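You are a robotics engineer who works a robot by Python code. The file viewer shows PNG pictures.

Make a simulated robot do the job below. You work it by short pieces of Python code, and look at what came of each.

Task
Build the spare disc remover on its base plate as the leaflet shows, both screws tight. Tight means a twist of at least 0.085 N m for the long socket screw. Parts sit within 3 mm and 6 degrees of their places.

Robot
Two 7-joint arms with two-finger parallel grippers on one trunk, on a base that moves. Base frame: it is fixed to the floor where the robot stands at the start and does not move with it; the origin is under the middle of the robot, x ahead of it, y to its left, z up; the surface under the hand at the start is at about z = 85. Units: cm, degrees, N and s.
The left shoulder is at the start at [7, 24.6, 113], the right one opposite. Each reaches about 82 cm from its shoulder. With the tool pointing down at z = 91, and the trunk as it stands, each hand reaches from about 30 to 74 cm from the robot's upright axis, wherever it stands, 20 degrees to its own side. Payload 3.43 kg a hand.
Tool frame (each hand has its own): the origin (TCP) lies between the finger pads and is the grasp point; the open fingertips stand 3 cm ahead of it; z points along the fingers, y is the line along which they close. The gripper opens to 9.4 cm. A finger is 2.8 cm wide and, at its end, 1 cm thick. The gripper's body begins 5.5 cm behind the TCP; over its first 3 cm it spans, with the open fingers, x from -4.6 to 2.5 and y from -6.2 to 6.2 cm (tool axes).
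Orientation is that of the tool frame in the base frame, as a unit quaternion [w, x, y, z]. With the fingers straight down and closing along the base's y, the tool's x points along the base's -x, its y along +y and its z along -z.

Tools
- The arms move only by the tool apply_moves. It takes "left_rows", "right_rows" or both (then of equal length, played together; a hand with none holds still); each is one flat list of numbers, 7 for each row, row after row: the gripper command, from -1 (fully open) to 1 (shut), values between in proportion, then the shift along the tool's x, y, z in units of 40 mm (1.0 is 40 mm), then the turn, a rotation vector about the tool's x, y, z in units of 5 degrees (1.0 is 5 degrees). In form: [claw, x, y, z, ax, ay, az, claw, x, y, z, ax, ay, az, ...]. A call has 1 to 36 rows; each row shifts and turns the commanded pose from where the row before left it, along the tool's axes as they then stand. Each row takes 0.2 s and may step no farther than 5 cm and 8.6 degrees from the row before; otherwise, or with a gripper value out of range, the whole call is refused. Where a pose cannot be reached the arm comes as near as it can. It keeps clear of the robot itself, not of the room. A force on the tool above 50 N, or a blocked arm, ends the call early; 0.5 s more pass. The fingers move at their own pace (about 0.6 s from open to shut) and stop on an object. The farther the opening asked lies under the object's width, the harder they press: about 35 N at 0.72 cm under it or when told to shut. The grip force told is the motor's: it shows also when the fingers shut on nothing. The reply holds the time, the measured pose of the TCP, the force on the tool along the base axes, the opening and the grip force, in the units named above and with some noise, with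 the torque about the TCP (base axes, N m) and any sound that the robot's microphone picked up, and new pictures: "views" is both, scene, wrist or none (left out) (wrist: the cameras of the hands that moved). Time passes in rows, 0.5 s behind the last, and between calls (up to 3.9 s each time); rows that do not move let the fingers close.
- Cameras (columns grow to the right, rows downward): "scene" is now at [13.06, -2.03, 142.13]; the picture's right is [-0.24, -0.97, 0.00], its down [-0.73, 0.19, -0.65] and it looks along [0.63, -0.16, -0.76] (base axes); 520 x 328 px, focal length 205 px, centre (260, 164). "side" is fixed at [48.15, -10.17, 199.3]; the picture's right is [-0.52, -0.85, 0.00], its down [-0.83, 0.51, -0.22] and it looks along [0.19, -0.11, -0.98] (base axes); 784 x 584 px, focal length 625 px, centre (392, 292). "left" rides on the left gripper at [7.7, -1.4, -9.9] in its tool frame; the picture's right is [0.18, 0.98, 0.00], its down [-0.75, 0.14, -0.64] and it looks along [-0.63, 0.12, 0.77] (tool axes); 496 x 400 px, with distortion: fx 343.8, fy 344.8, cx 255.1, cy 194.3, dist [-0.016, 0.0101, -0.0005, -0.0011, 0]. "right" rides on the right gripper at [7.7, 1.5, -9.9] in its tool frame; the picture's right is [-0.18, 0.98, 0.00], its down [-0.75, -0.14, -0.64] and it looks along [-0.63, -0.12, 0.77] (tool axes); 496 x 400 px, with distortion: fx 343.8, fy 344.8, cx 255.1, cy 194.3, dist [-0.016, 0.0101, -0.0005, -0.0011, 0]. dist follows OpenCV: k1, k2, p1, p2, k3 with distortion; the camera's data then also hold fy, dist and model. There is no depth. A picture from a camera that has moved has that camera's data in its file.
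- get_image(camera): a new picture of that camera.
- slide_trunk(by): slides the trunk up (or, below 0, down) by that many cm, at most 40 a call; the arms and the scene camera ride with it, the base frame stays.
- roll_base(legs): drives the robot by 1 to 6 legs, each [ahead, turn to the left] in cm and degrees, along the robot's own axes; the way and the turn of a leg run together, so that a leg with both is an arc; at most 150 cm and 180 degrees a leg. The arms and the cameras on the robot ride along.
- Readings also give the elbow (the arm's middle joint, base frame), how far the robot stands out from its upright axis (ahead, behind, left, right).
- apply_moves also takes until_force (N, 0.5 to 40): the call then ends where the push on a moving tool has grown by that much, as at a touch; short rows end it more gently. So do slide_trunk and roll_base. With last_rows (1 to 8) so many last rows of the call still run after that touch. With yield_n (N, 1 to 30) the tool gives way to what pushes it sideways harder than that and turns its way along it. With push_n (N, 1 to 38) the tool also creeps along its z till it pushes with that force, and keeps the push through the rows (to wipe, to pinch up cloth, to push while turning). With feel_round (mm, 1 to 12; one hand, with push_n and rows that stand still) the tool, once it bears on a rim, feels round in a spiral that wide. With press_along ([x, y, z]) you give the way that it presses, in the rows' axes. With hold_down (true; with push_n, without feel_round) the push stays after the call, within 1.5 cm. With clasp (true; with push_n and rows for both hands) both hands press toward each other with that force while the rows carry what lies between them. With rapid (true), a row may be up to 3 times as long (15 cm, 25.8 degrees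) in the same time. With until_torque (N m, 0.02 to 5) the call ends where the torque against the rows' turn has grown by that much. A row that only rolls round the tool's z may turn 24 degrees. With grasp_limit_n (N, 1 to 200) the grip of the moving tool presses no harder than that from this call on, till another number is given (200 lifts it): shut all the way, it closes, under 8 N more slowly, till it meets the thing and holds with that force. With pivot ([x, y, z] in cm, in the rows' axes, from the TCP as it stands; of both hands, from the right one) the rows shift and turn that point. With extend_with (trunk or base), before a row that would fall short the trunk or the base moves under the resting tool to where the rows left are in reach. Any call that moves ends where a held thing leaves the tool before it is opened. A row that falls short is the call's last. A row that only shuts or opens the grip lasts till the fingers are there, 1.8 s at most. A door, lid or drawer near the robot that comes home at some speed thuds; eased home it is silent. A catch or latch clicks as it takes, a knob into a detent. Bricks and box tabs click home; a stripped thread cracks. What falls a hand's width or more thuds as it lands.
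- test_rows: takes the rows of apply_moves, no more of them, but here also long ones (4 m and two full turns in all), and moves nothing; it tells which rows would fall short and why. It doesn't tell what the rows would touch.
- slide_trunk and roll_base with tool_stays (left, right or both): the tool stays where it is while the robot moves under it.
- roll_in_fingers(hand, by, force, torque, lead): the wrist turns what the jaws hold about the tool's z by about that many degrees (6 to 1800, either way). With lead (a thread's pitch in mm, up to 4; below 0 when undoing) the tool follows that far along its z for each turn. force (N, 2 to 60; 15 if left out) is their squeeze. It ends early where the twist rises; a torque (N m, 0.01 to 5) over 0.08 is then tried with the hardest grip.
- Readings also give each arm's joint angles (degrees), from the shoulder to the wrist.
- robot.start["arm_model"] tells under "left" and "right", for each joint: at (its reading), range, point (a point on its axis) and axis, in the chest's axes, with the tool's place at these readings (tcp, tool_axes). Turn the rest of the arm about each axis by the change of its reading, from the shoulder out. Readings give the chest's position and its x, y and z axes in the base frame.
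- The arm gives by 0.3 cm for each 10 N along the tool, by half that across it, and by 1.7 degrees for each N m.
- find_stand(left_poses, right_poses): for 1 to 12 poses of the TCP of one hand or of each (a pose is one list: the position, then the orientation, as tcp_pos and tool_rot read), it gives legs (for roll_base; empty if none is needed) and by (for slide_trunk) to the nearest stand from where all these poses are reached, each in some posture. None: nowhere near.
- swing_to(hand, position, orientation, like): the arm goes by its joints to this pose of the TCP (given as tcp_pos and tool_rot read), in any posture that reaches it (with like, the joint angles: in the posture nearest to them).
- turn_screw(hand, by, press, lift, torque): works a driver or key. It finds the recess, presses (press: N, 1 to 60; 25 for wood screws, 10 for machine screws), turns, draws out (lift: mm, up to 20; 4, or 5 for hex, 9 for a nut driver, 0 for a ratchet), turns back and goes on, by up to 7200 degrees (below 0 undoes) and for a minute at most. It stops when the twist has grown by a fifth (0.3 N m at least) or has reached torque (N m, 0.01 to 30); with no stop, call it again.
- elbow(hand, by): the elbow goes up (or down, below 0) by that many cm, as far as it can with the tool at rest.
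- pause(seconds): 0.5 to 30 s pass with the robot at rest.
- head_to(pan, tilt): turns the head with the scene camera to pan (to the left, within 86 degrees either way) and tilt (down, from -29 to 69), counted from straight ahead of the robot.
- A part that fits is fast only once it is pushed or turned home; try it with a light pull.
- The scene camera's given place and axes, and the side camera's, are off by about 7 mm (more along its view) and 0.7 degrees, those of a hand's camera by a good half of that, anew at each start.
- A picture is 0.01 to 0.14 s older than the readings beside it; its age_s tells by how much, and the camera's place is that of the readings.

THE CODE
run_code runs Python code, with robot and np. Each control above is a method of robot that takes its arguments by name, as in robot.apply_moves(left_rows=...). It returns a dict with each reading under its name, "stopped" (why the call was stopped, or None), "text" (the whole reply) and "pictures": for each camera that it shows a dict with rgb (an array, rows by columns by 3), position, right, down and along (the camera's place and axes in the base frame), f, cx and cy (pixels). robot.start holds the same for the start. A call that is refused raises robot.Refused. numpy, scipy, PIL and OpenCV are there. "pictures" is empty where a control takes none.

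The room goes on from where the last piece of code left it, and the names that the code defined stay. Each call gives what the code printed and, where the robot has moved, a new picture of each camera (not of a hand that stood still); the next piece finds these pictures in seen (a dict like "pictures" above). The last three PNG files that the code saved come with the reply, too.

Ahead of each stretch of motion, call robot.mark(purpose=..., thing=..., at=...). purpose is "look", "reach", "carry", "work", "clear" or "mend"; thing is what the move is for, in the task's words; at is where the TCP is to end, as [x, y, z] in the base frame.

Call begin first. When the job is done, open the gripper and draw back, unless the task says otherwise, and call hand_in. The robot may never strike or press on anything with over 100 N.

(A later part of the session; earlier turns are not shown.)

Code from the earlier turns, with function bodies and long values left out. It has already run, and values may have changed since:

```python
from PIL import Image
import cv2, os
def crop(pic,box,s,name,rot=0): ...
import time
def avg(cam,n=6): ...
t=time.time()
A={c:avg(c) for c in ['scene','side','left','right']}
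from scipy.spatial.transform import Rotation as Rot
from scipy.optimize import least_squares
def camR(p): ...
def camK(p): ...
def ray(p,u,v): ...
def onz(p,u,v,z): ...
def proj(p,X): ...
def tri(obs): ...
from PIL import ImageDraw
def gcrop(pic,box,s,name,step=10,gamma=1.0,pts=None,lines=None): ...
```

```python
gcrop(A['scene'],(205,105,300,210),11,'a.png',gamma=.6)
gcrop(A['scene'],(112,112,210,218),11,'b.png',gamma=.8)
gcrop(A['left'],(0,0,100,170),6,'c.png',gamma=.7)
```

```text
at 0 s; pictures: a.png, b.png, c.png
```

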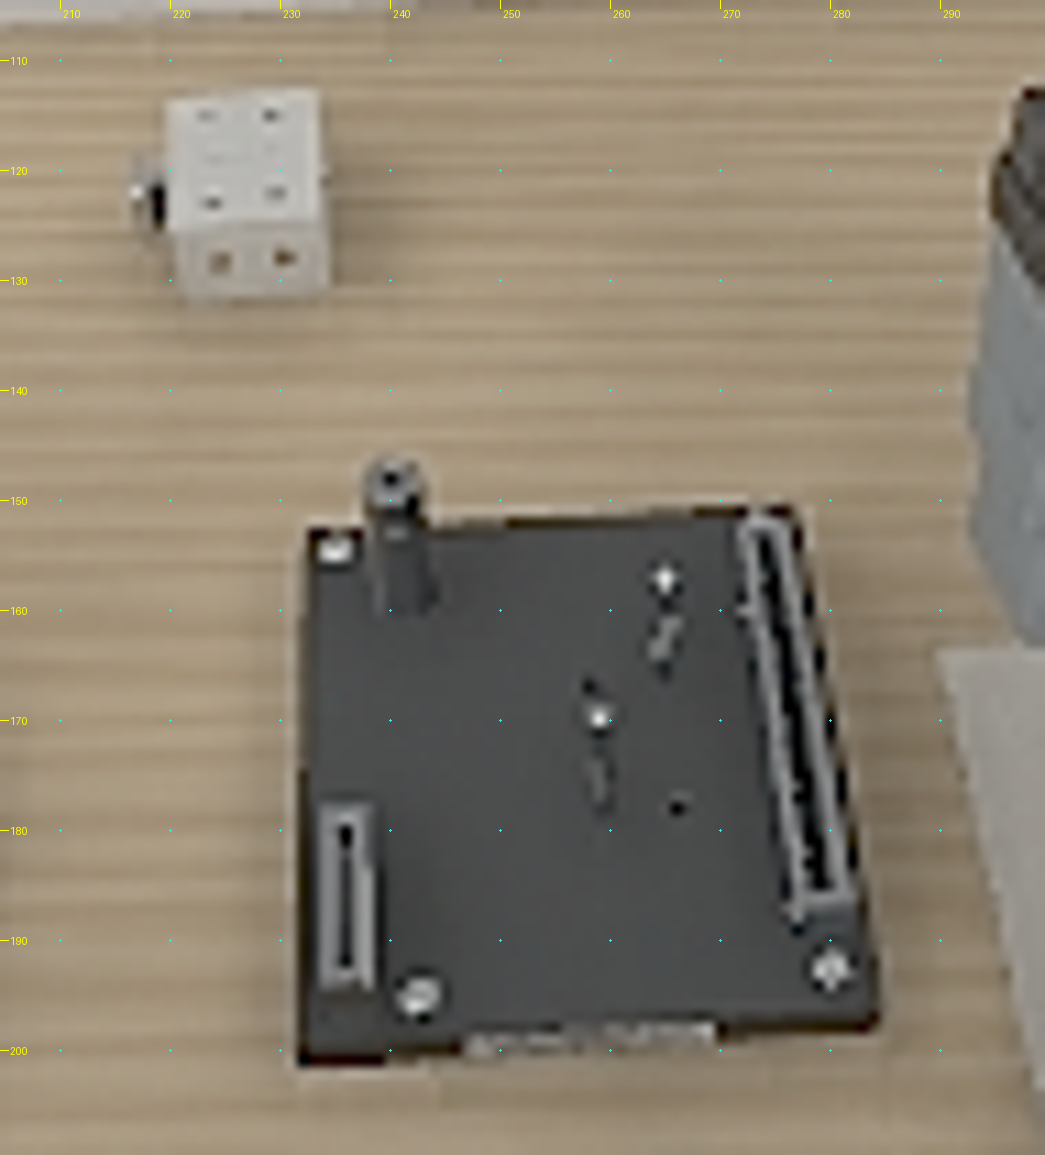

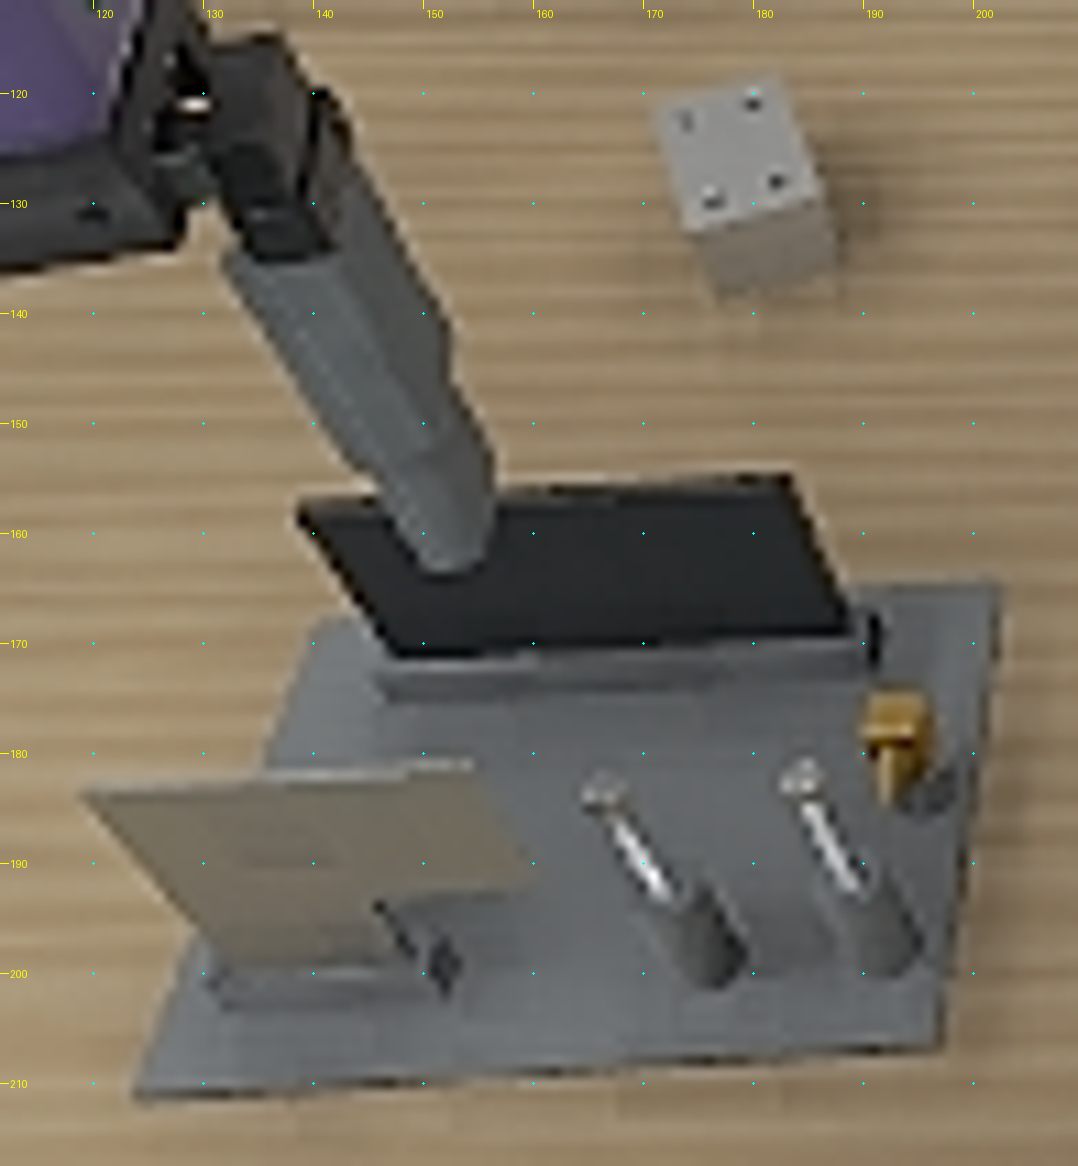

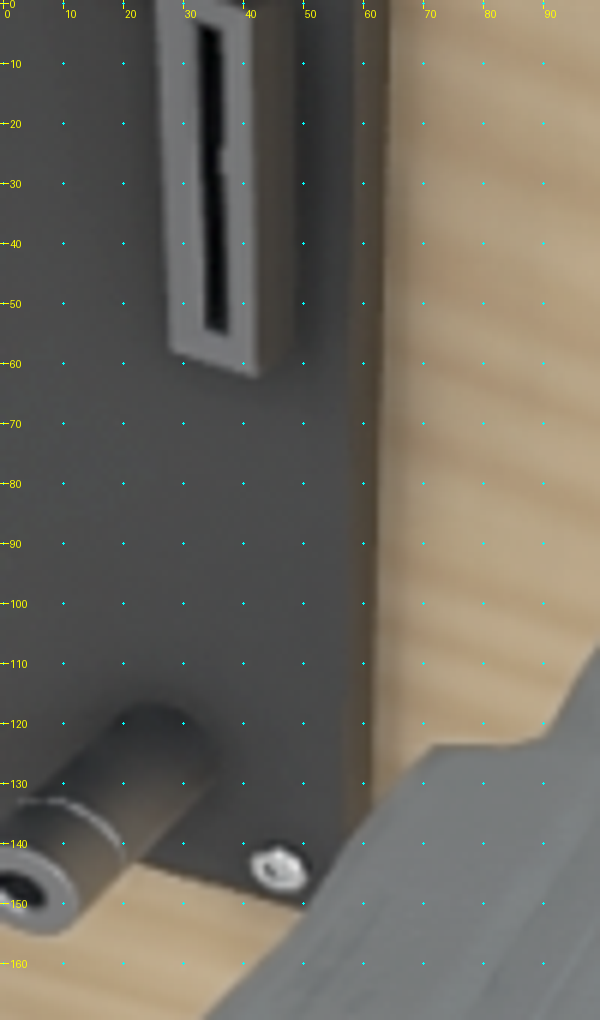

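```python
FR={}   # frames: name -> (camname, pic)
OBS=[]  # (frame, point, u, v, sigma)
def addframe(n,cam,p): FR[n]=(cam,p)
def blob(p,u,v,r=3,dark=True,it=3):
    g=(p['f32'] if 'f32' in p else p['rgb'].astype(float)).mean(2)
    for _ in range(it):
        R=int(np.ceil(r*1.5))+1; iu,iv=int(round(u)),int(round(v))
        yy,xx=np.mgrid[iv-R:iv+R+1,iu-R:iu+R+1]; a=g[iv-R:iv+R+1,iu-R:iu+R+1]
        d=np.hypot(xx-u,yy-v); bg=np.median(a[(d>r)&(d<=r*1.5)])
        w=(bg-a) if dark else (a-bg); w=w*(d<=r); w=np.clip(w-.25*w.max(),0,.5*w.max())
        u,v=(w*xx).sum()/w.sum(),(w*yy).sum()/w.sum()
    return float(u),float(v)
def ob(fr,d,s=.5):
    global OBS
    for k,uv in d.items():
        OBS=[o for o in OBS if not(o[0]==fr and o[1]==k)]
        OBS.append((fr,k,uv[0],uv[1],s))
for c in A: addframe(c+'0',c,A[c])
S=A['side']
ob('side0',dict(pFL=(314.5,358.5),pFR=(401.5,326.2),pNR=(441.5,430.8),pNL=(352.2,465.5),sFL=(322.5,362.3),sFR=(396.4,334.4),sNR=(432.1,427.3),sNL=(369,451.8),post=(335.4,366.2),
 pinF=blob(S,388.7,371.7,3,False),pinN=blob(S,386.2,405.4,3,False),hF=blob(S,376.5,379.3),hN=blob(S,399.3,401.9),lsF=(399.2,342.8),lsN=(428.2,417.8),ssF=(347.3,426.2),ssN=(357.6,455.3),
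 spFR=blob(S,166.5,305.5),spFL=blob(S,155.8,314.1),spNR=blob(S,183.8,326.7),spNL=blob(S,173.2,335.4),
 cyFL=blob(S,258.1,260.5),cyFR=blob(S,270.3,255.4),cyNL=blob(S,268.1,285.7),cyNR=blob(S,280.5,280.5),
 tFL=(148.3,445.3),tFR=(266.5,401),tNR=(296.8,493.2),tNL=(175,540.7),scR=(272,484.6),scL=(242.3,496.4),
 bkL=(157,455.1),bkR=(238.2,424.3),gyL=(163.4,524.7),gyR=(221.2,501.9),nz=(269.6,450.2),nzTip=(274.5,464.5)),.4)
Rr=A['right']
ob('right0',dict(pNR=(289,74.3),pNL=(432.7,73.2),pFR=(282.3,203.6),sNR=(300.4,86.3),sNL=(401,84.9),pinN=blob(Rr,352.6,150.2,4.5,False),pinF=blob(Rr,327,184.8,4.5,False),hN=blob(Rr,326,130.3,4),hF=blob(Rr,338.6,163.4,4),lsN=(301.4,104.4),lsF=(294.2,194.6),ssN=(420.8,90.5),ssF=(408.6,129.8)),.5)
L=A['left']
ob('left0',dict(tNR=(171.3,20.8),tNL=(352.3,91.5),tFL=(292.5,193.8),tFR=(145,149.7),scR=(166,86.1),scL=(218.2,104.3),bkR=(166.3,180.2),bkL=(279.7,211.6),gyR=(248,124.2),gyL=(336,152.2),nz=(160.9,112.3),ssN=(34.2,3.8),ssF=(35.6,55),sFL=(45.3,144.6),post=(2.3,148.2)),.6)
ob('scene0',dict(pFL=(232.4,152.6),pFR=(277,150.4),pNR=(284.5,196.6),pNL=(231.5,200.2),sFL=(235,154.4),sNL=(242.6,195),sNR=(280,192.5),post=(240.2,148),pinF=(265,157.1),pinN=(259,169.7),hF=(258.2,167),hN=(266.1,177.9),
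 cyFL=(223.4,115.1),cyFR=(229.1,114.9),cyNL=(223.7,122.8),cyNR=(229.6,122.1),spFL=(173.9,122.5),spFR=(180,121),spNL=(176.4,129.8),spNR=(182.1,128),
 tNL=(123.5,211.3),tNR=(197,206.5),tFR=(202.4,164.3),scL=(166.2,183.5),scR=(184.3,182.3),bkL=(138.4,157.5),bkR=(183.3,154.7),gyL=(118.7,183.6),gyR=(154.3,181),nz=(192.7,176.2)),.5)
def corr(p,e):
    # e: 3 shift (camera axes, cm), 3 rotvec (camera axes, rad)
    q=dict(p); R=camR(p)
    q['position']=np.array(p['position'])+R.T@e[:3]
    R2=Rot.from_rotvec(e[3:6]).as_matrix().T@R
    q['right'],q['down'],q['along']=R2
    return q
CE={c:np.zeros(6) for c in A}; PT={}; FE={}
EXTRA=[]  # functions of PT -> residual list
def cp(fr):
    cam,p=FR[fr]; return corr(p,CE[cam]+FE.get(fr,np.zeros(6)))
def fproj(pos,R,p,X):
    c=(X-pos)@R.T; x=c[:,0]/c[:,2]; y=c[:,1]/c[:,2]
    if 'dist' in p:
        k1,k2,p1,p2,k3=p['dist']; r2=x*x+y*y; f=1+k1*r2+k2*r2*r2
        x,y=x*f+2*p1*x*y+p2*(r2+2*x*x),y*f+p1*(r2+2*y*y)+2*p2*x*y
    return np.c_[p['f']*x+p['cx'],p.get('fy',p['f'])*y+p['cy']]
def BA(verbose=True):
    global CE,PT,FE,COV
    cams=list(CE); cnt={}
    for o in OBS: cnt.setdefault(o[1],[]).append(o)
    names=[k for k in cnt if len(cnt[k])>=2]
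    for k in names:
        if k not in PT: PT[k]=tri([(cp(o[0]),o[2],o[3]) for o in cnt[k]])[0]
    used=[f for f in FR if any(o[0]==f and o[1] in names for o in OBS)]
    frs=[f for f in used if FR[f][0]!='side']
    x0=np.r_[np.concatenate([CE[c] for c in cams]),np.concatenate([FE.get(f,np.zeros(6)) for f in frs]),np.concatenate([PT[k] for k in names])]
    n1=6*len(cams); n2=n1+6*len(frs)
    G={}
    for f in used:
        oo=[o for o in OBS if o[0]==f and o[1] in names]
        G[f]=(np.array([names.index(o[1]) for o in oo]),np.array([[o[2],o[3]] for o in oo]),np.array([o[4] for o in oo]),camR(FR[f][1]),np.array(FR[f][1]['position']))
    def res(x,det=False):
        X=x[n2:].reshape(-1,3); r=[]; D={}
        for f,(idx,uv,s,R,pos) in G.items():
            cam,p=FR[f]; e=x[6*cams.index(cam):][:6]
            if f in frs: e=e+x[n1+6*frs.index(f):][:6]
            d=fproj(pos+R.T@e[:3],cv2.Rodrigues(e[3:6])[0].T@R,p,X[idx])-uv
            r.append((d/s[:,None]).ravel()); D[f]={names[i]:dd for i,dd in zip(idx,d)}
        if det: return D
        for i,c in enumerate(cams):
            k=.55 if c in('left','right') else 1
            r.append(x[6*i:6*i+6]/(k*np.array([.4,.4,.6,.007,.007,.007])))
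        r.append((x[n1:n2].reshape(-1,6)/np.array([.03,.03,.03,.0012,.0012,.0012])).ravel())
        Pd=dict(zip(names,X))
        for fn in EXTRA: r.append(np.array(fn(Pd),float))
        return np.concatenate(r)
    s=least_squares(res,x0,loss='soft_l1',f_scale=2,x_scale='jac')
    x=s.x; sd=np.sqrt(np.diag(np.linalg.pinv(s.jac.T@s.jac)))
    for i,c in enumerate(cams): CE[c]=x[6*i:6*i+6]
    for i,f in enumerate(frs): FE[f]=x[n1+6*i:n1+6*i+6]
    SD={}
    for i,k in enumerate(names): PT[k]=x[n2+3*i:n2+3*i+3]; SD[k]=sd[n2+3*i:n2+3*i+3]
    D=res(x,True)
    for i,c in enumerate(cams): print(c,CE[c][:3],np.degrees(CE[c][3:]),'sd',sd[6*i:6*i+3],np.degrees(sd[6*i+3:6*i+6]))
    for f in D:
        e=np.array(list(D[f].values())); print(f,'rms %.2f'%np.sqrt((e**2).mean()),{k:np.round(v,1) for k,v in D[f].items() if np.abs(v).max()>1.1})
    for k in names:
        if verbose is True or (verbose and k in verbose): print(k,PT[k],SD[k])
def samez(ks,s=.02):
    def fn(P):
        z=np.array([P[k][2] for k in ks if k in P]); return (z-z.mean())/s
    return fn
EXTRA+=[samez(['pFL','pFR','pNR','pNL','hF','hN']),samez(['sFL','sNR','sNL','sFR']),samez(['tFL','tFR','tNR','tNL']),samez(['pinF','pinN']),samez(['cyFL','cyFR','cyNL','cyNR']),samez(['spFL','spFR','spNL','spNR'])]
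BA()
```

```text
scene [ 0.149 -0.027  0.664] [-0.387  0.302  0.088] sd [0.266 0.29  0.281] [0.252 0.225 0.196]
side [ 0.095 -0.138  0.437] [ 0.282 -0.031 -0.63 ] sd [0.323 0.356 0.487] [0.211 0.182 0.176]
left [ 0.166  0.145 -0.187] [-0.051  0.123 -0.084] sd [0.201 0.182 0.252] [0.181 0.188 0.168]
right [-0.072 -0.102 -0.038] [ 0.115 -0.181  0.126] sd [0.192 0.186 0.241] [0.194 0.21  0.182]
scene0 rms 0.19 {}
side0 rms 0.11 {}
left0 rms 0.20 {}
right0 rms 0.11 {}
pFL [67.161 -5.526 85.807] [0.352 0.219 0.422]
pFR [ 64.165 -22.092  85.807] [0.341 0.251 0.421]
pNR [ 44.452 -18.532  85.805] [0.242 0.22  0.421]
pNL [47.401 -2.022 85.804] [0.25  0.202 0.421]
sFL [65.715 -6.447 86.277] [0.342 0.213 0.42 ]
sNR [ 45.891 -17.406  86.278] [0.246 0.216 0.42 ]
sNL [47.933 -5.731 86.277] [0.252 0.199 0.42 ]
post [63.182 -8.212 91.556] [0.317 0.207 0.394]
pinF [ 57.772 -15.622  90.639] [0.292 0.214 0.383]
pinN [ 53.046 -12.326  90.637] [0.267 0.202 0.383]
hF [ 58.185 -13.281  85.808] [0.303 0.216 0.421]
hN [ 52.638 -14.725  85.808] [0.275 0.214 0.421]
lsF [ 61.594 -20.047  87.115] [0.325 0.238 0.438]
lsN [ 47.622 -17.595  87.48 ] [0.257 0.216 0.442]
ssF [53.604 -4.7   87.288] [0.273 0.199 0.408]
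ssN [48.519 -3.779 87.331] [0.25  0.195 0.403]
spFR [88.998 12.785 87.698] [0.513 0.283 0.511]
spFL [88.561 15.147 87.698] [0.511 0.293 0.511]
spNR [83.876 11.848 87.699] [0.473 0.271 0.51 ]
spNL [83.439 14.179 87.699] [0.47 0.28 0.51]
cyFL [87.843 -5.506 88.132] [0.5   0.246 0.5  ]
cyFR [87.555 -7.901 88.132] [0.498 0.247 0.5  ]
cyNL [82.659 -4.837 88.132] [0.46  0.237 0.5  ]
cyNR [82.394 -7.245 88.133] [0.458 0.237 0.5  ]
tFL [68.976 27.387 84.715] [0.38  0.319 0.441]
tFR [65.117  5.749 84.715] [0.345 0.223 0.441]
tNR [48.34   8.706 84.713] [0.257 0.215 0.441]
tNL [52.191 30.392 84.713] [0.288 0.324 0.441]
scR [51.55   9.992 93.652] [0.257 0.209 0.374]
scL [52.392 14.93  93.731] [0.264 0.226 0.381]
bkL [65.28  24.027 93.239] [0.338 0.283 0.392]
bkR [62.813 10.261 93.419] [0.314 0.221 0.379]
gyL [54.967 27.427 94.515] [0.287 0.293 0.391]
gyR [53.359 17.962 94.742] [0.269 0.239 0.378]
nz [56.884  8.607 88.954] [0.29  0.215 0.417]
at 0 s; pictures: none, as the robot has not moved
```

```python
S=cp('side0'); C=cp('scene0'); Rr=cp('right0')
for n,(u,v,z) in dict(keybase=(534.5,277,85),keyb1=(525.5,297,85),keyb2=(555.3,285.3,85),keyb3=(513,267.5,85),blueb1=(602,264.7,84.5),blueb2=(589.5,242.5,84.5),tabNR=(723,376,84.5),tabN=(330,525,84.5),tabFR=(582,89,84.5),tabF=(3,293,84.5),leafbaseFL=(433.5,349.5,84.7),leafbaseFR=(642,271,84.7),robotfront=(441,506,30)).items():
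    print(n,onz(S,u,v,z))
for z in [87,88,89,90]: print(z,'bluetop',[onz(S,u,v,z) for u,v in [(595.5,237.3),(608,259),(635.3,246.3),(622.5,224.3)]])
for z in [94,96,98,100]: print(z,'handle',[onz(S,u,v,z) for u,v in [(526.7,267.7),(574.7,249.3),(550.7,258.5)]])
LC={}
for n,a,b in [('TR',(724.5,252),(464,101)),('BR',(690,367),(436.3,202.5)),('BL',(474,451.5),(301,212))]:
    LC[n]=tri([(S,*a),(C,*b)]); print(n,LC[n])
BL,BR,TR=[LC[k][0] for k in('BL','BR','TR')]
print('TL',BL+TR-BR, np.linalg.norm(BR-BL),np.linalg.norm(TR-BR))
def rect(p,O,ex,ey,W,H):
    yy,xx=np.mgrid[0:H,0:W]; X=O+xx.reshape(-1,1)*ex+yy.reshape(-1,1)*ey
    uv=fproj(np.array(p['position']),camR(p),p,X).astype(np.float32)
    return cv2.remap(p['rgb'],uv[:,0].reshape(H,W),uv[:,1].reshape(H,W),cv2.INTER_CUBIC)
W,H=1600,1130
for p,n in[(S,'a.png'),(Rr,'b.png')]:
    a=rect(p,BL+TR-BR,(BR-BL)/W,(BR-TR)/H,W,H); Image.fromarray(np.clip(a*(1.6 if n=='a.png' else 1.2),0,255).astype(np.uint8)).save(n)
```

```text
keybase [ 59.508 -48.543  85.   ]
keyb1 [ 57.158 -44.952  85.   ]
keyb2 [ 56.17  -51.004  85.   ]
keyb3 [ 63.129 -46.082  85.   ]
blueb1 [ 54.999 -61.074  84.5  ]
blueb2 [ 59.841 -61.56   84.5  ]
tabNR [ 26.424 -67.905  84.5  ]
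tabN [40.803  6.334 84.5  ]
tabFR [ 87.453 -78.95   84.5  ]
tabF [108.04   38.734  84.5  ]
leafbaseFL [ 57.593 -25.047  84.7  ]
leafbaseFR [ 50.098 -66.779  84.7  ]
robotfront [ 26.626 -12.496  30.   ]
87 bluetop [array([ 59.852, -61.995,  87.   ]), array([ 55.183, -61.562,  87.   ]), array([ 54.589, -67.384,  87.   ]), array([ 59.353, -67.852,  87.   ])]
88 bluetop [array([ 59.748, -61.533,  88.   ]), array([ 55.121, -61.104,  88.   ]), array([ 54.533, -66.874,  88.   ]), array([ 59.255, -67.339,  88.   ])]
89 bluetop [array([ 59.645, -61.072,  89.   ]), array([ 55.06 , -60.647,  89.   ]), array([ 54.477, -66.365,  89.   ]), array([ 59.156, -66.825,  89.   ])]
90 bluetop [array([ 59.542, -60.611,  90.   ]), array([ 54.998, -60.189,  90.   ]), array([ 54.421, -65.855,  90.   ]), array([ 59.057, -66.311,  90.   ])]
94 handle [array([ 60.707, -45.289,  94.   ]), array([ 59.186, -54.366,  94.   ]), array([ 59.949, -49.812,  94.   ])]
96 handle [array([ 60.47 , -44.624,  96.   ]), array([ 58.978, -53.527,  96.   ]), array([ 59.727, -49.06 ,  96.   ])]
98 handle [array([ 60.234, -43.958,  98.   ]), array([ 58.771, -52.689,  98.   ]), array([ 59.505, -48.308,  98.   ])]
100 handle [array([ 59.997, -43.292, 100.   ]), array([ 58.563, -51.85 , 100.   ]), array([ 59.283, -47.556, 100.   ])]
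TR (array([ 45.793, -65.52 , 111.687]), [0.07, 0.07])
BR (array([ 30.884, -63.321,  85.559]), [0.13, 0.13])
BL (array([ 38.464, -21.68 ,  84.999]), [0.04, 0.04])
TL [ 53.373 -23.879 111.127] 42.32824122795258 30.162326977487293
at 0 s; pictures: a.png, b.png
```

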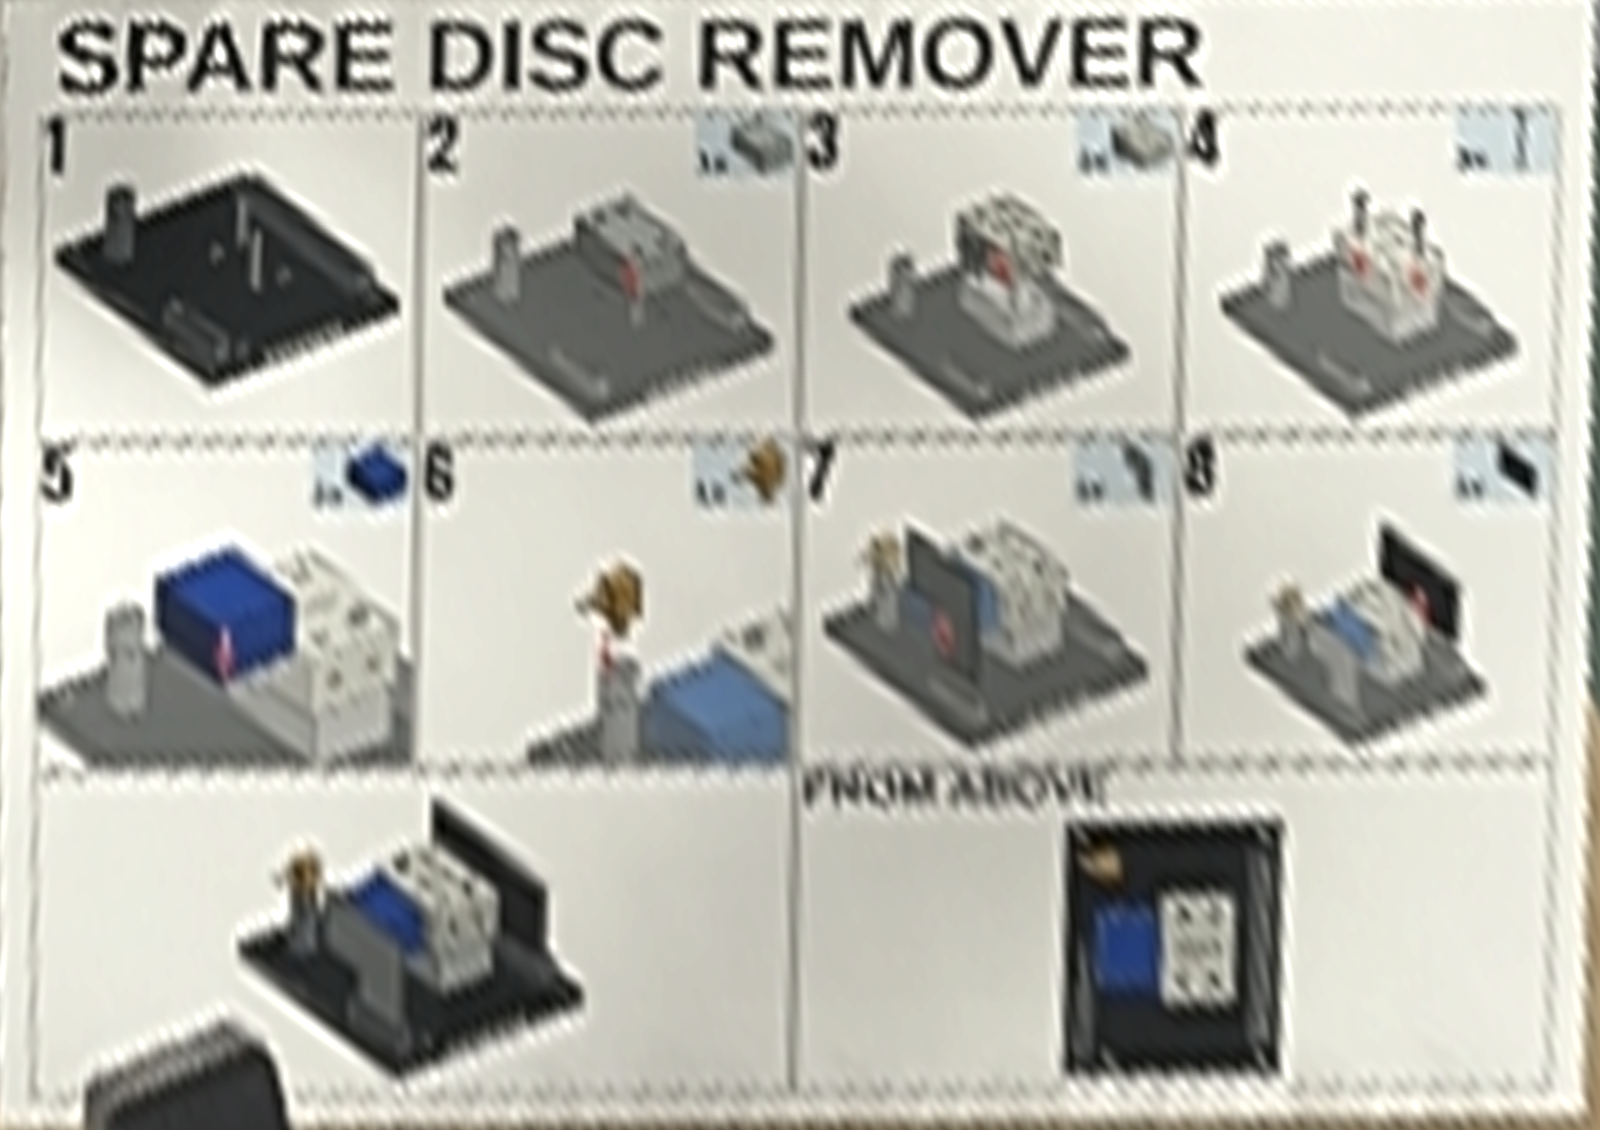

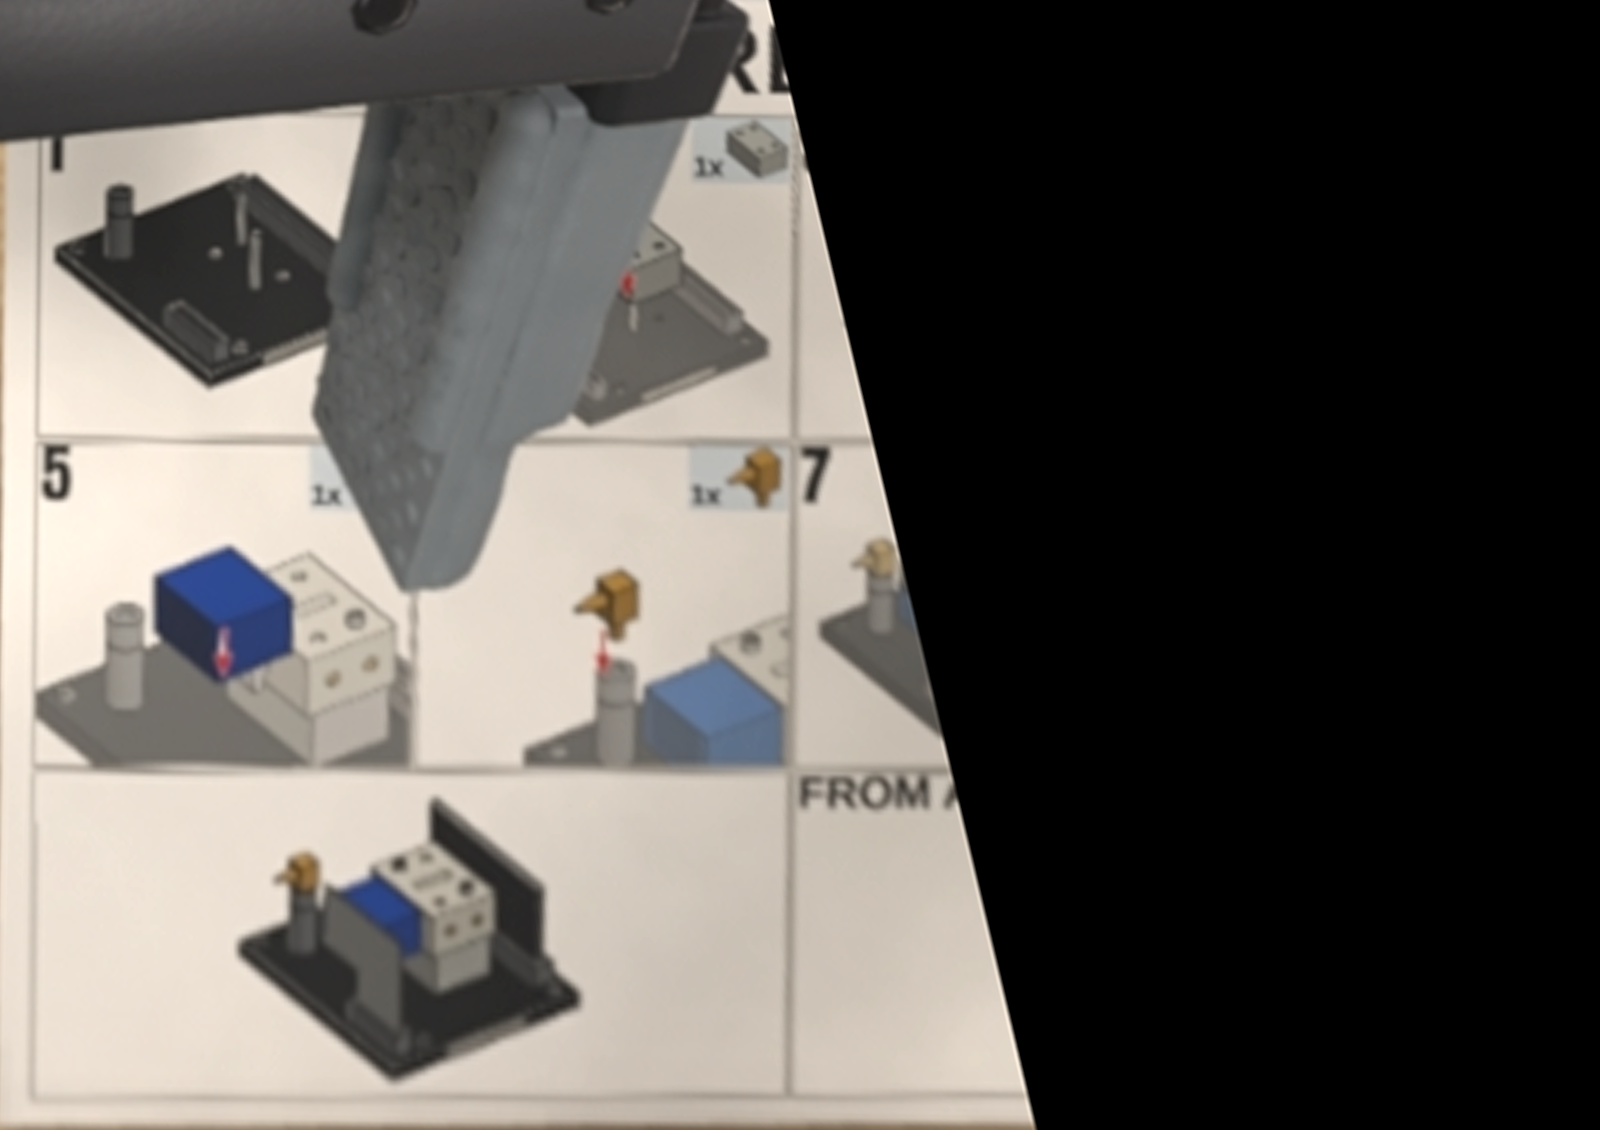

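```python
AM=robot.start['arm_model']
def rv(v): return cv2.Rodrigues(np.array(v,float))[0]
def fk(h,q):
    m=AM[h]; R=np.eye(3); t=np.zeros(3); pts=[]; ax=[]
    for i in range(7):
        p=np.array(m['point'][i]); a=np.array(m['axis'][i]); a=a/np.linalg.norm(a)
        pts.append(R@p+t); ax.append(R@a)
        Ri=rv(a*np.radians(q[i]-m['at'][i])); t=t+R@(p-Ri@p); R=R@Ri
    return R@np.array(m['tcp'])+t, R@np.array(m['tool_axes']).T, np.array(pts), np.array(ax)
def Rz(d): return rv([0,0,np.radians(d)])
R0=np.diag([-1.,1,-1])
def TR_(psi,tilt=0): return Rz(psi)@rv([0,np.radians(tilt),0])@R0   # tilt>0: wrist leans away from the camera side
def q2R(q): return Rot.from_quat([q[1],q[2],q[3],q[0]]).as_matrix()
def R2q(R):
    x,y,z,w=Rot.from_matrix(R).as_quat(); return [float(w),float(x),float(y),float(z)]
chest=np.array([0,0,113.])
for cam,nm,s in[('side','a.png',1.8),('scene','b.png',2.7)]:
    p=cp(cam+'0'); Ls=[]
    for h in('left','right'):
        T,R,pts,ax=fk(h,robot.start[h+'_joint angles']); pts=pts+chest
        Ls.append(proj(p,np.r_[pts[4:],[T+chest]]))
        for c,r in[(pts[5],5),(pts[6],4.5),((pts[4]+pts[5])/2,5),(pts[4],5)]:
            d=c-p['position']; d/=np.linalg.norm(d); e1=np.cross(d,[1,0,0]); e1/=np.linalg.norm(e1); e2=np.cross(d,e1)
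            Ls.append(proj(p,[c+r*(np.cos(a)*e1+np.sin(a)*e2) for a in np.linspace(0,6.29,30)]))
    gcrop(p,(0,0,p['rgb'].shape[1],p['rgb'].shape[0]),s,nm,step=50,lines=Ls,gamma=.7)
for uv in[(165,287),(150,287),(350,270),(160,260)]: print(onz(C,*uv,0))
gcrop(A['left'],(0,0,496,400),2.5,'c.png',step=20)
```

```text
[50.117 46.646  0.   ]
[52.354 55.346  0.   ]
[ 30.812 -65.821   0.   ]
[66.768 50.392  0.   ]
at 0 s; pictures: a.png, b.png, c.png
```

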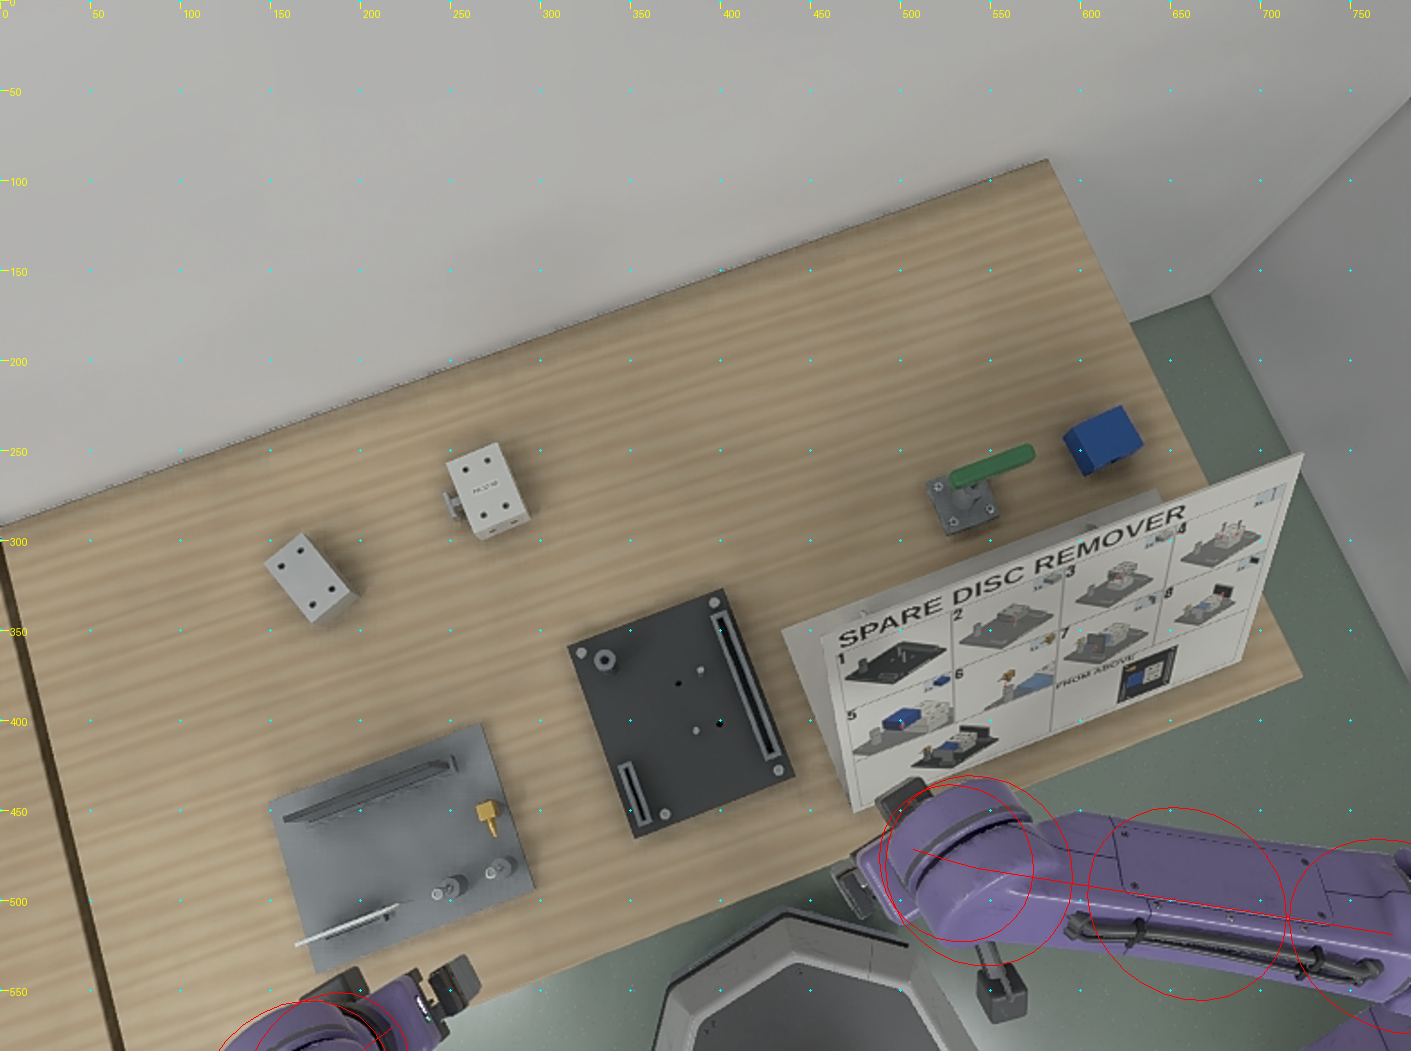

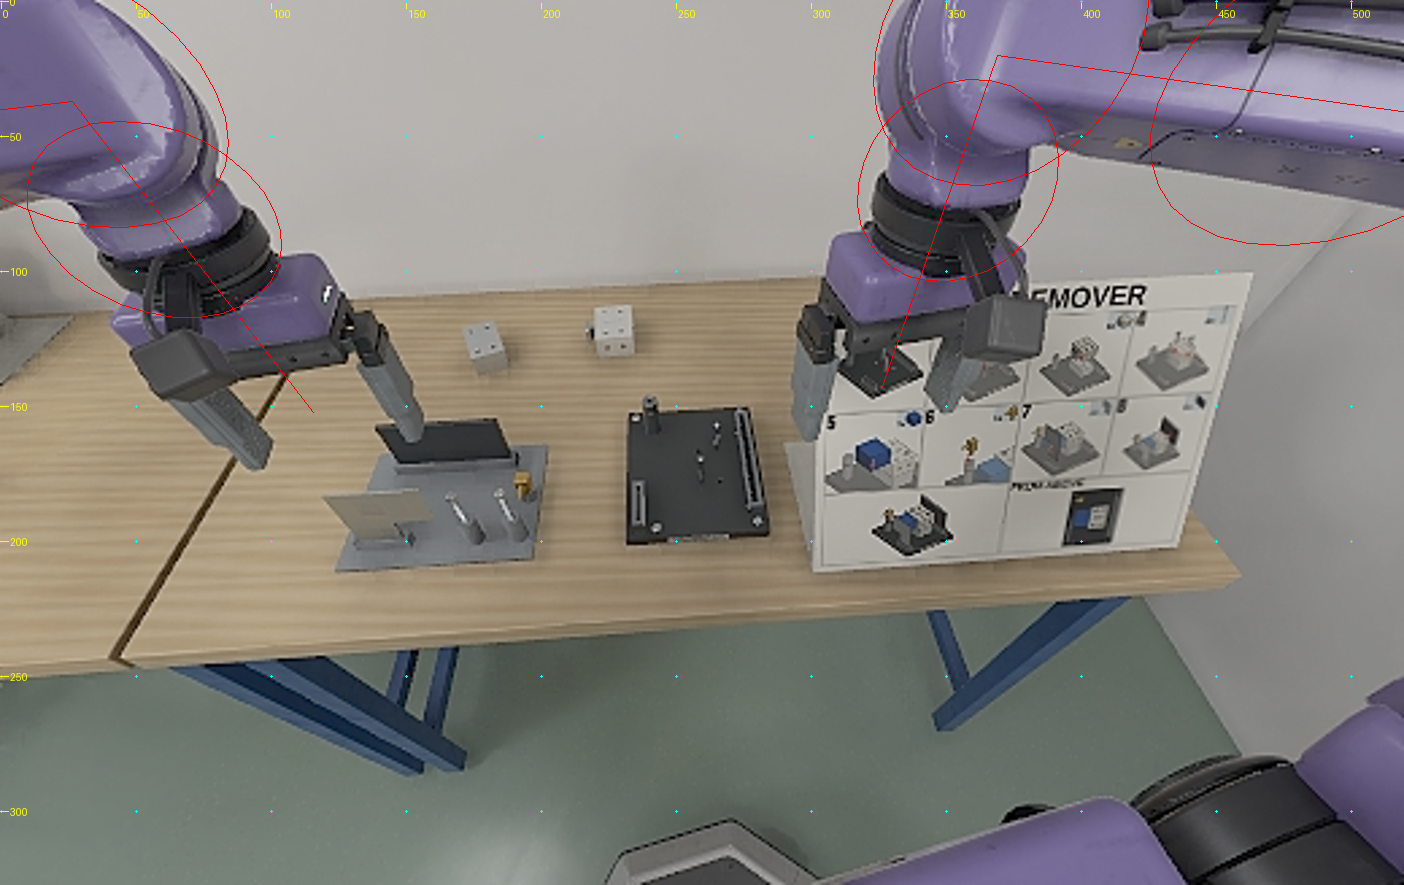

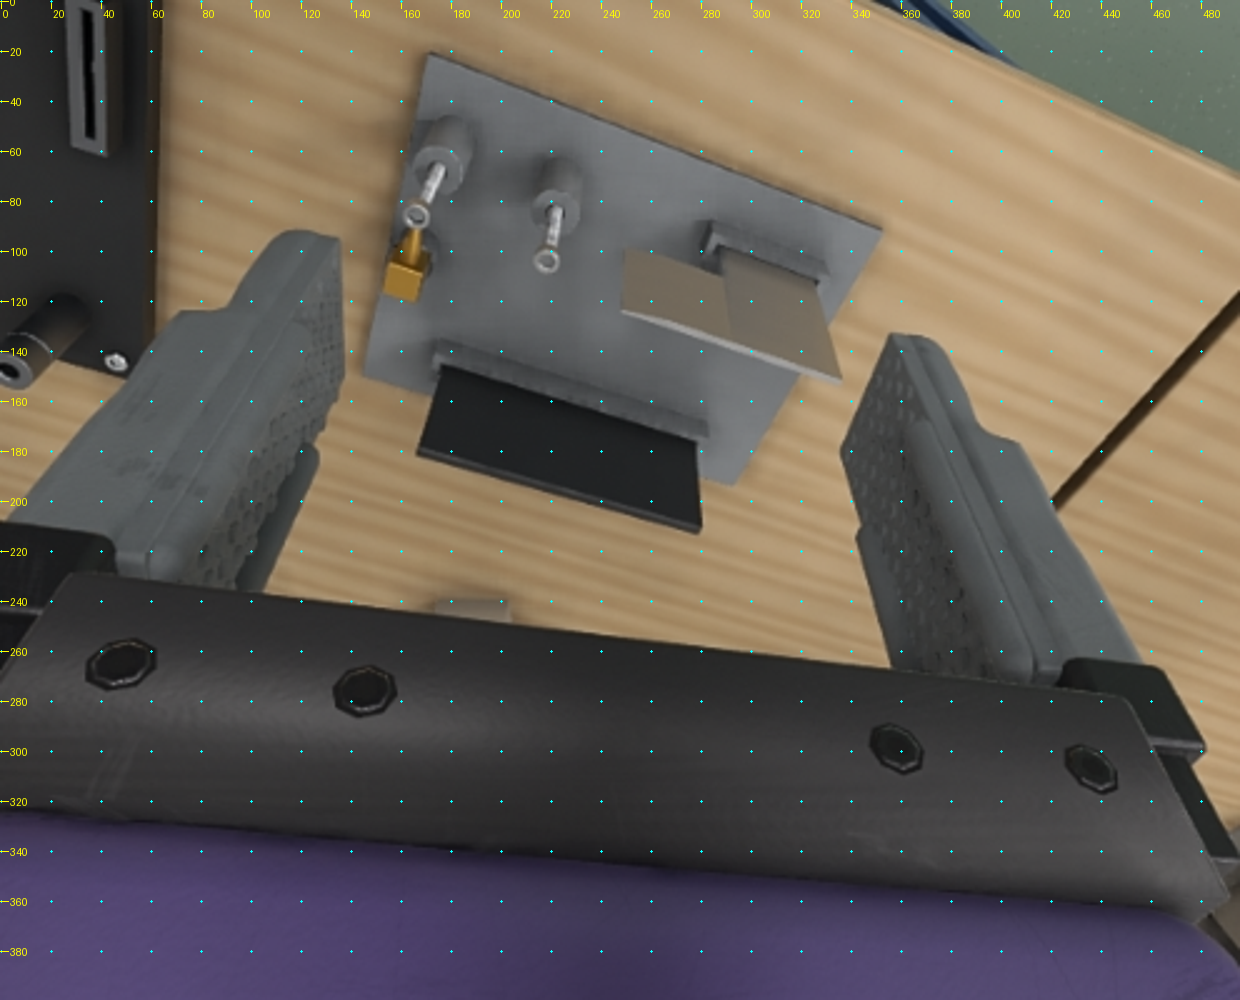

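```python
print('wall corner',onz(S,672,163,0))
ST=robot.start
def pose(h,r=None):
    r=r or ST; return np.array(r[h+'_tcp_pos'],float),q2R(r[h+'_tool_rot'])
def toolcam(p,T,R):
    q=dict(p); q['position']=R.T@(np.array(p['position'])-T); M=camR(p)@R; q['right'],q['down'],q['along']=M; return q
def onplane(p,u,v,n,c):
    o,d=ray(p,u,v); n=np.array(n,float); return o+d*(c-o@n)/(d@n)
for nm,pp in[('raw',A['left']),('corr',cp('left0'))]:
    tc=toolcam(pp,*pose('left')); print(nm,tc['position'],[onplane(tc,u,v,[0,1,0],y) for u,v,y in[(135,94.5,-4.7),(137.5,149,-4.7),(355.5,132.7,4.7),(335.5,180,4.7)]])
YAW=-10.15
U=Rz(YAW)   # table axes
def W(u,v,z): return U@np.array([u,v,z],float)
def uvz(X): return U.T@np.array(X,float)
for k in PT: print(k,uvz(PT[k]),end='; ')
LF=np.array([W(41.4+(56.8-41.4)*a,v,85+26.6*a) for a in np.linspace(0,1,31) for v in np.linspace(-56.5,-14.1,43)])
def ik(h,T,R,q0,cR,cP,elb=None):
    lo,hi=np.array(AM[h]['range']).T
    Tl=cR.T@(T-cP); Rl=cR.T@R
    def f(q):
        t,r,pts,_=fk(h,q); e=[t-Tl,20*cv2.Rodrigues(r@Rl.T)[0].ravel(),(q-q0)*.0005]
        if elb is not None: e.append([(pts[3][2]+cP[2]-elb)*.03])
        return np.concatenate(e)
    s=least_squares(f,np.clip(q0,lo+1.1,hi-1.1),bounds=(lo+1,hi-1),max_nfev=150)
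    t,r,pts,_=fk(h,s.x); return s.x,np.linalg.norm(s.fun[:6]),pts@cR.T+cP
def boxd(Pts,lo,hi): return np.linalg.norm(np.maximum(0,np.maximum(np.array(lo)-Pts,Pts-np.array(hi))),axis=1).min()
def handclear(h,T,R,Pts):
    L=(Pts-T)@R; y=-1.4 if h=='left' else 1.5
    return min(boxd(L,[-4.6,-6.2,-12],[2.5,6.2,-5.5]),boxd(L,[-1.5,-6.2,-5.5],[1.5,6.2,3]),boxd(L,[3,y-2.2,-15],[11,y+2.2,-8.5]))
def armclear(pts,Pts):
    d=[]
    for a,b,r in[(1,3,6),(3,4,6),(4,5,5),(5,6,5)]:
        for s in np.linspace(0,1,12): d.append(np.linalg.norm(Pts-(pts[a]*(1-s)+pts[b]*s),axis=1).min()-r)
    return min(d)
poses=[('left','spacer',W(82.4,28.5,88.3),10.5,0),('left','sp place',W(57,-4,90),YAW,0),('left','cyl',W(84.9,8.8,88.5),-97.3,0),('left','cyl place',W(57,-4,93),YAW-90,0),('left','screw',W(49,19,96),YAW,0),('left','screw up',W(49,19,104),YAW,0),('left','black',W(57,-8.8,96),YAW,0),('right','blue',W(67.4,-52.9,88.8),-5.7,0),('right','blue15',W(67.4,-52.9,88.8),-5.7,15),('right','bluepl15',W(57,1.6,93),YAW+90,15),('right','key',W(67.1,-37.2,98),YAW+90,0)]
print()
for (bx,by,hd,tz) in[(20,-3.5,-15,119),(20,-3.5,-15,125)]:
    print('stand',bx,by,hd,tz)
    for h,n,T,ps,ti in poses:
        R=TR_(ps,ti); q,e,pts=ik(h,T,R,np.array(ST[h+'_joint angles']),Rz(hd),np.array([bx,by,tz]),elb=135)
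        print(' ',n,np.round(q),'err %.2f'%e,'elb',np.round(uvz(pts[3])),'clear arm %.1f hand %.1f'%(armclear(pts,LF),handclear(h,T,R,LF)))
print(robot.find_stand(left_poses=[list(map(float,T))+R2q(TR_(ps,ti)) for h,n,T,ps,ti in poses if h=='left'],right_poses=[list(map(float,T))+R2q(TR_(ps,ti)) for h,n,T,ps,ti in poses if h=='right'])['text'])
```

```text
wall corner [  77.335 -140.086    0.   ]
raw [ 7.75 -1.48 -9.87] [array([ 1.928, -4.7  ,  1.705]), array([-0.417, -4.7  ,  1.767]), array([0.576, 4.7  , 4.363]), array([-2.274,  4.7  ,  4.355])]
corr [  7.79   -1.316 -10.109] [array([ 1.599, -4.7  ,  2.157]), array([-0.904, -4.7  ,  2.246]), array([0.848, 4.7  , 3.661]), array([-1.899,  4.7  ,  3.634])]
pFL [67.084  6.396 85.807]; pFR [ 67.054 -10.439  85.807]; pNR [ 47.022 -10.409  85.805]; pNL [47.015  6.363 85.804]; sFL [65.823  5.234 86.277]; sNR [48.24  -9.047 86.278]; sNL [48.193  2.806 86.277]; post [63.641  3.05  91.556]; pinF [59.621 -5.197 90.639]; pinN [54.388 -2.785 90.637]; hF [59.614 -2.819 85.808]; hN [54.409 -5.218 85.808]; lsF [64.163 -8.879 87.115]; lsN [49.977 -8.927 87.48 ]; ssF [53.593  4.82  87.288]; ssN [48.426  4.83  87.331]; spFR [85.352 28.268 87.698]; spFL [84.505 30.517 87.698]; spNR [80.475 26.444 87.699]; spNL [79.634 28.661 87.699]; cyFL [87.438 10.06  88.132]; cyFR [87.577  7.652 88.132]; cyNL [82.218  9.805 88.132]; cyNR [82.381  7.388 88.133]; tFL [63.07  39.114 84.715]; tFR [63.084 17.135 84.715]; tNR [46.049 17.089 84.713]; tNL [46.018 39.114 84.713]; scR [48.982 18.92  93.652]; scL [48.941 23.929 93.731]; bkL [60.024 35.155 93.239]; bkR [60.022 21.17  93.419]; gyL [49.274 36.684 94.515]; gyR [49.358 27.084 94.742]; nz [54.476 18.497 88.954]; 
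stand 20 -3.5 -15 119
  spacer [116.   9.  -3.  70.  12. -53.  31.] err 0.01 elb [ 57.  27. 129.] clear arm 37.2 hand 39.9
  sp place [128.  -7.  42. 110. -42. -42.  95.] err 0.00 elb [ 53.  17. 135.] clear arm 5.2 hand 4.8
  cyl [107. -10.   4.  52.  16. -64. -54.] err 0.02 elb [ 57.  17. 124.] clear arm 25.2 hand 30.6
  cyl place [127.   1.  48. 112. -45. -51.  11.] err 0.00 elb [ 53.  20. 135.] clear arm 5.1 hand 5.5
  screw [146.  45.  23. 143. -55. -64.  89.] err 3.71 elb [ 45.  43. 135.] clear arm 27.0 hand 26.9
  screw up [159.  55.  31. 143. -34. -85.  91.] err 3.75 elb [ 40.  46. 135.] clear arm 27.8 hand 26.9
  black [127.  -3.  53. 104. -38. -59. 102.] err 0.00 elb [ 53.  18. 135.] clear arm 0.3 hand 0.1
  blue [124.  26. -14.  80.   9. -48. -23.] err 0.00 elb [ 47. -40. 131.] clear arm 1.3 hand 3.4
  blue15 [115.  24.  -9.  65.   9. -71.  -9.] err 0.01 elb [ 49. -39. 128.] clear arm 3.2 hand 5.9
  bluepl15 [130. -19.  48.  98. -27. -66.   3.] err 0.00 elb [ 48. -16. 135.] clear arm 10.8 hand 7.3
  key [142.  41.  16. 103. -37. -64. -52.] err 0.00 elb [ 40. -45. 135.] clear arm 5.3 hand 4.4
stand 20 -3.5 -15 125
  spacer [106.  10.  -1.  64.  11. -49.  30.] err 0.01 elb [ 58.  27. 130.] clear arm 38.2 hand 39.9
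  sp place [115.  -5.  41. 106. -58. -43. 105.] err 0.00 elb [ 56.  17. 135.] clear arm 5.2 hand 4.8
  cyl [ 97. -10.   3.  44.  15. -62. -54.] err 0.02 elb [ 57.  17. 125.] clear arm 25.4 hand 30.6
  cyl place [114.   2.  48. 108. -60. -53.  19.] err 0.00 elb [ 56.  20. 135.] clear arm 5.1 hand 5.5
  screw [129.  51.  26. 143. -79. -64. 101.] err 2.38 elb [ 48.  44. 135.] clear arm 27.6 hand 26.9
  screw up [136.  61.  39. 143. -52. -85.  99.] err 3.91 elb [ 44.  47. 135.] clear arm 27.6 hand 26.9
  black [114.  -2.  54. 102. -53. -60. 110.] err 0.00 elb [ 56.  18. 135.] clear arm 0.3 hand 0.1
  blue [114.  29.  -8.  74.   4. -43. -22.] err 0.00 elb [ 48. -42. 133.] clear arm 1.8 hand 3.4
  blue15 [105.  26.  -5.  59.   7. -68.  -9.] err 0.01 elb [ 50. -40. 129.] clear arm 3.8 hand 5.9
  bluepl15 [116. -17.  47.  94. -42. -67.  12.] err 0.00 elb [ 51. -17. 135.] clear arm 10.1 hand 7.3
  key [127.  50.  27. 101. -52. -65. -45.] err 0.00 elb [ 41. -48. 135.] clear arm 5.3 hand 4.4
legs: None
by: None
at 0 s; pictures: scene, side
```

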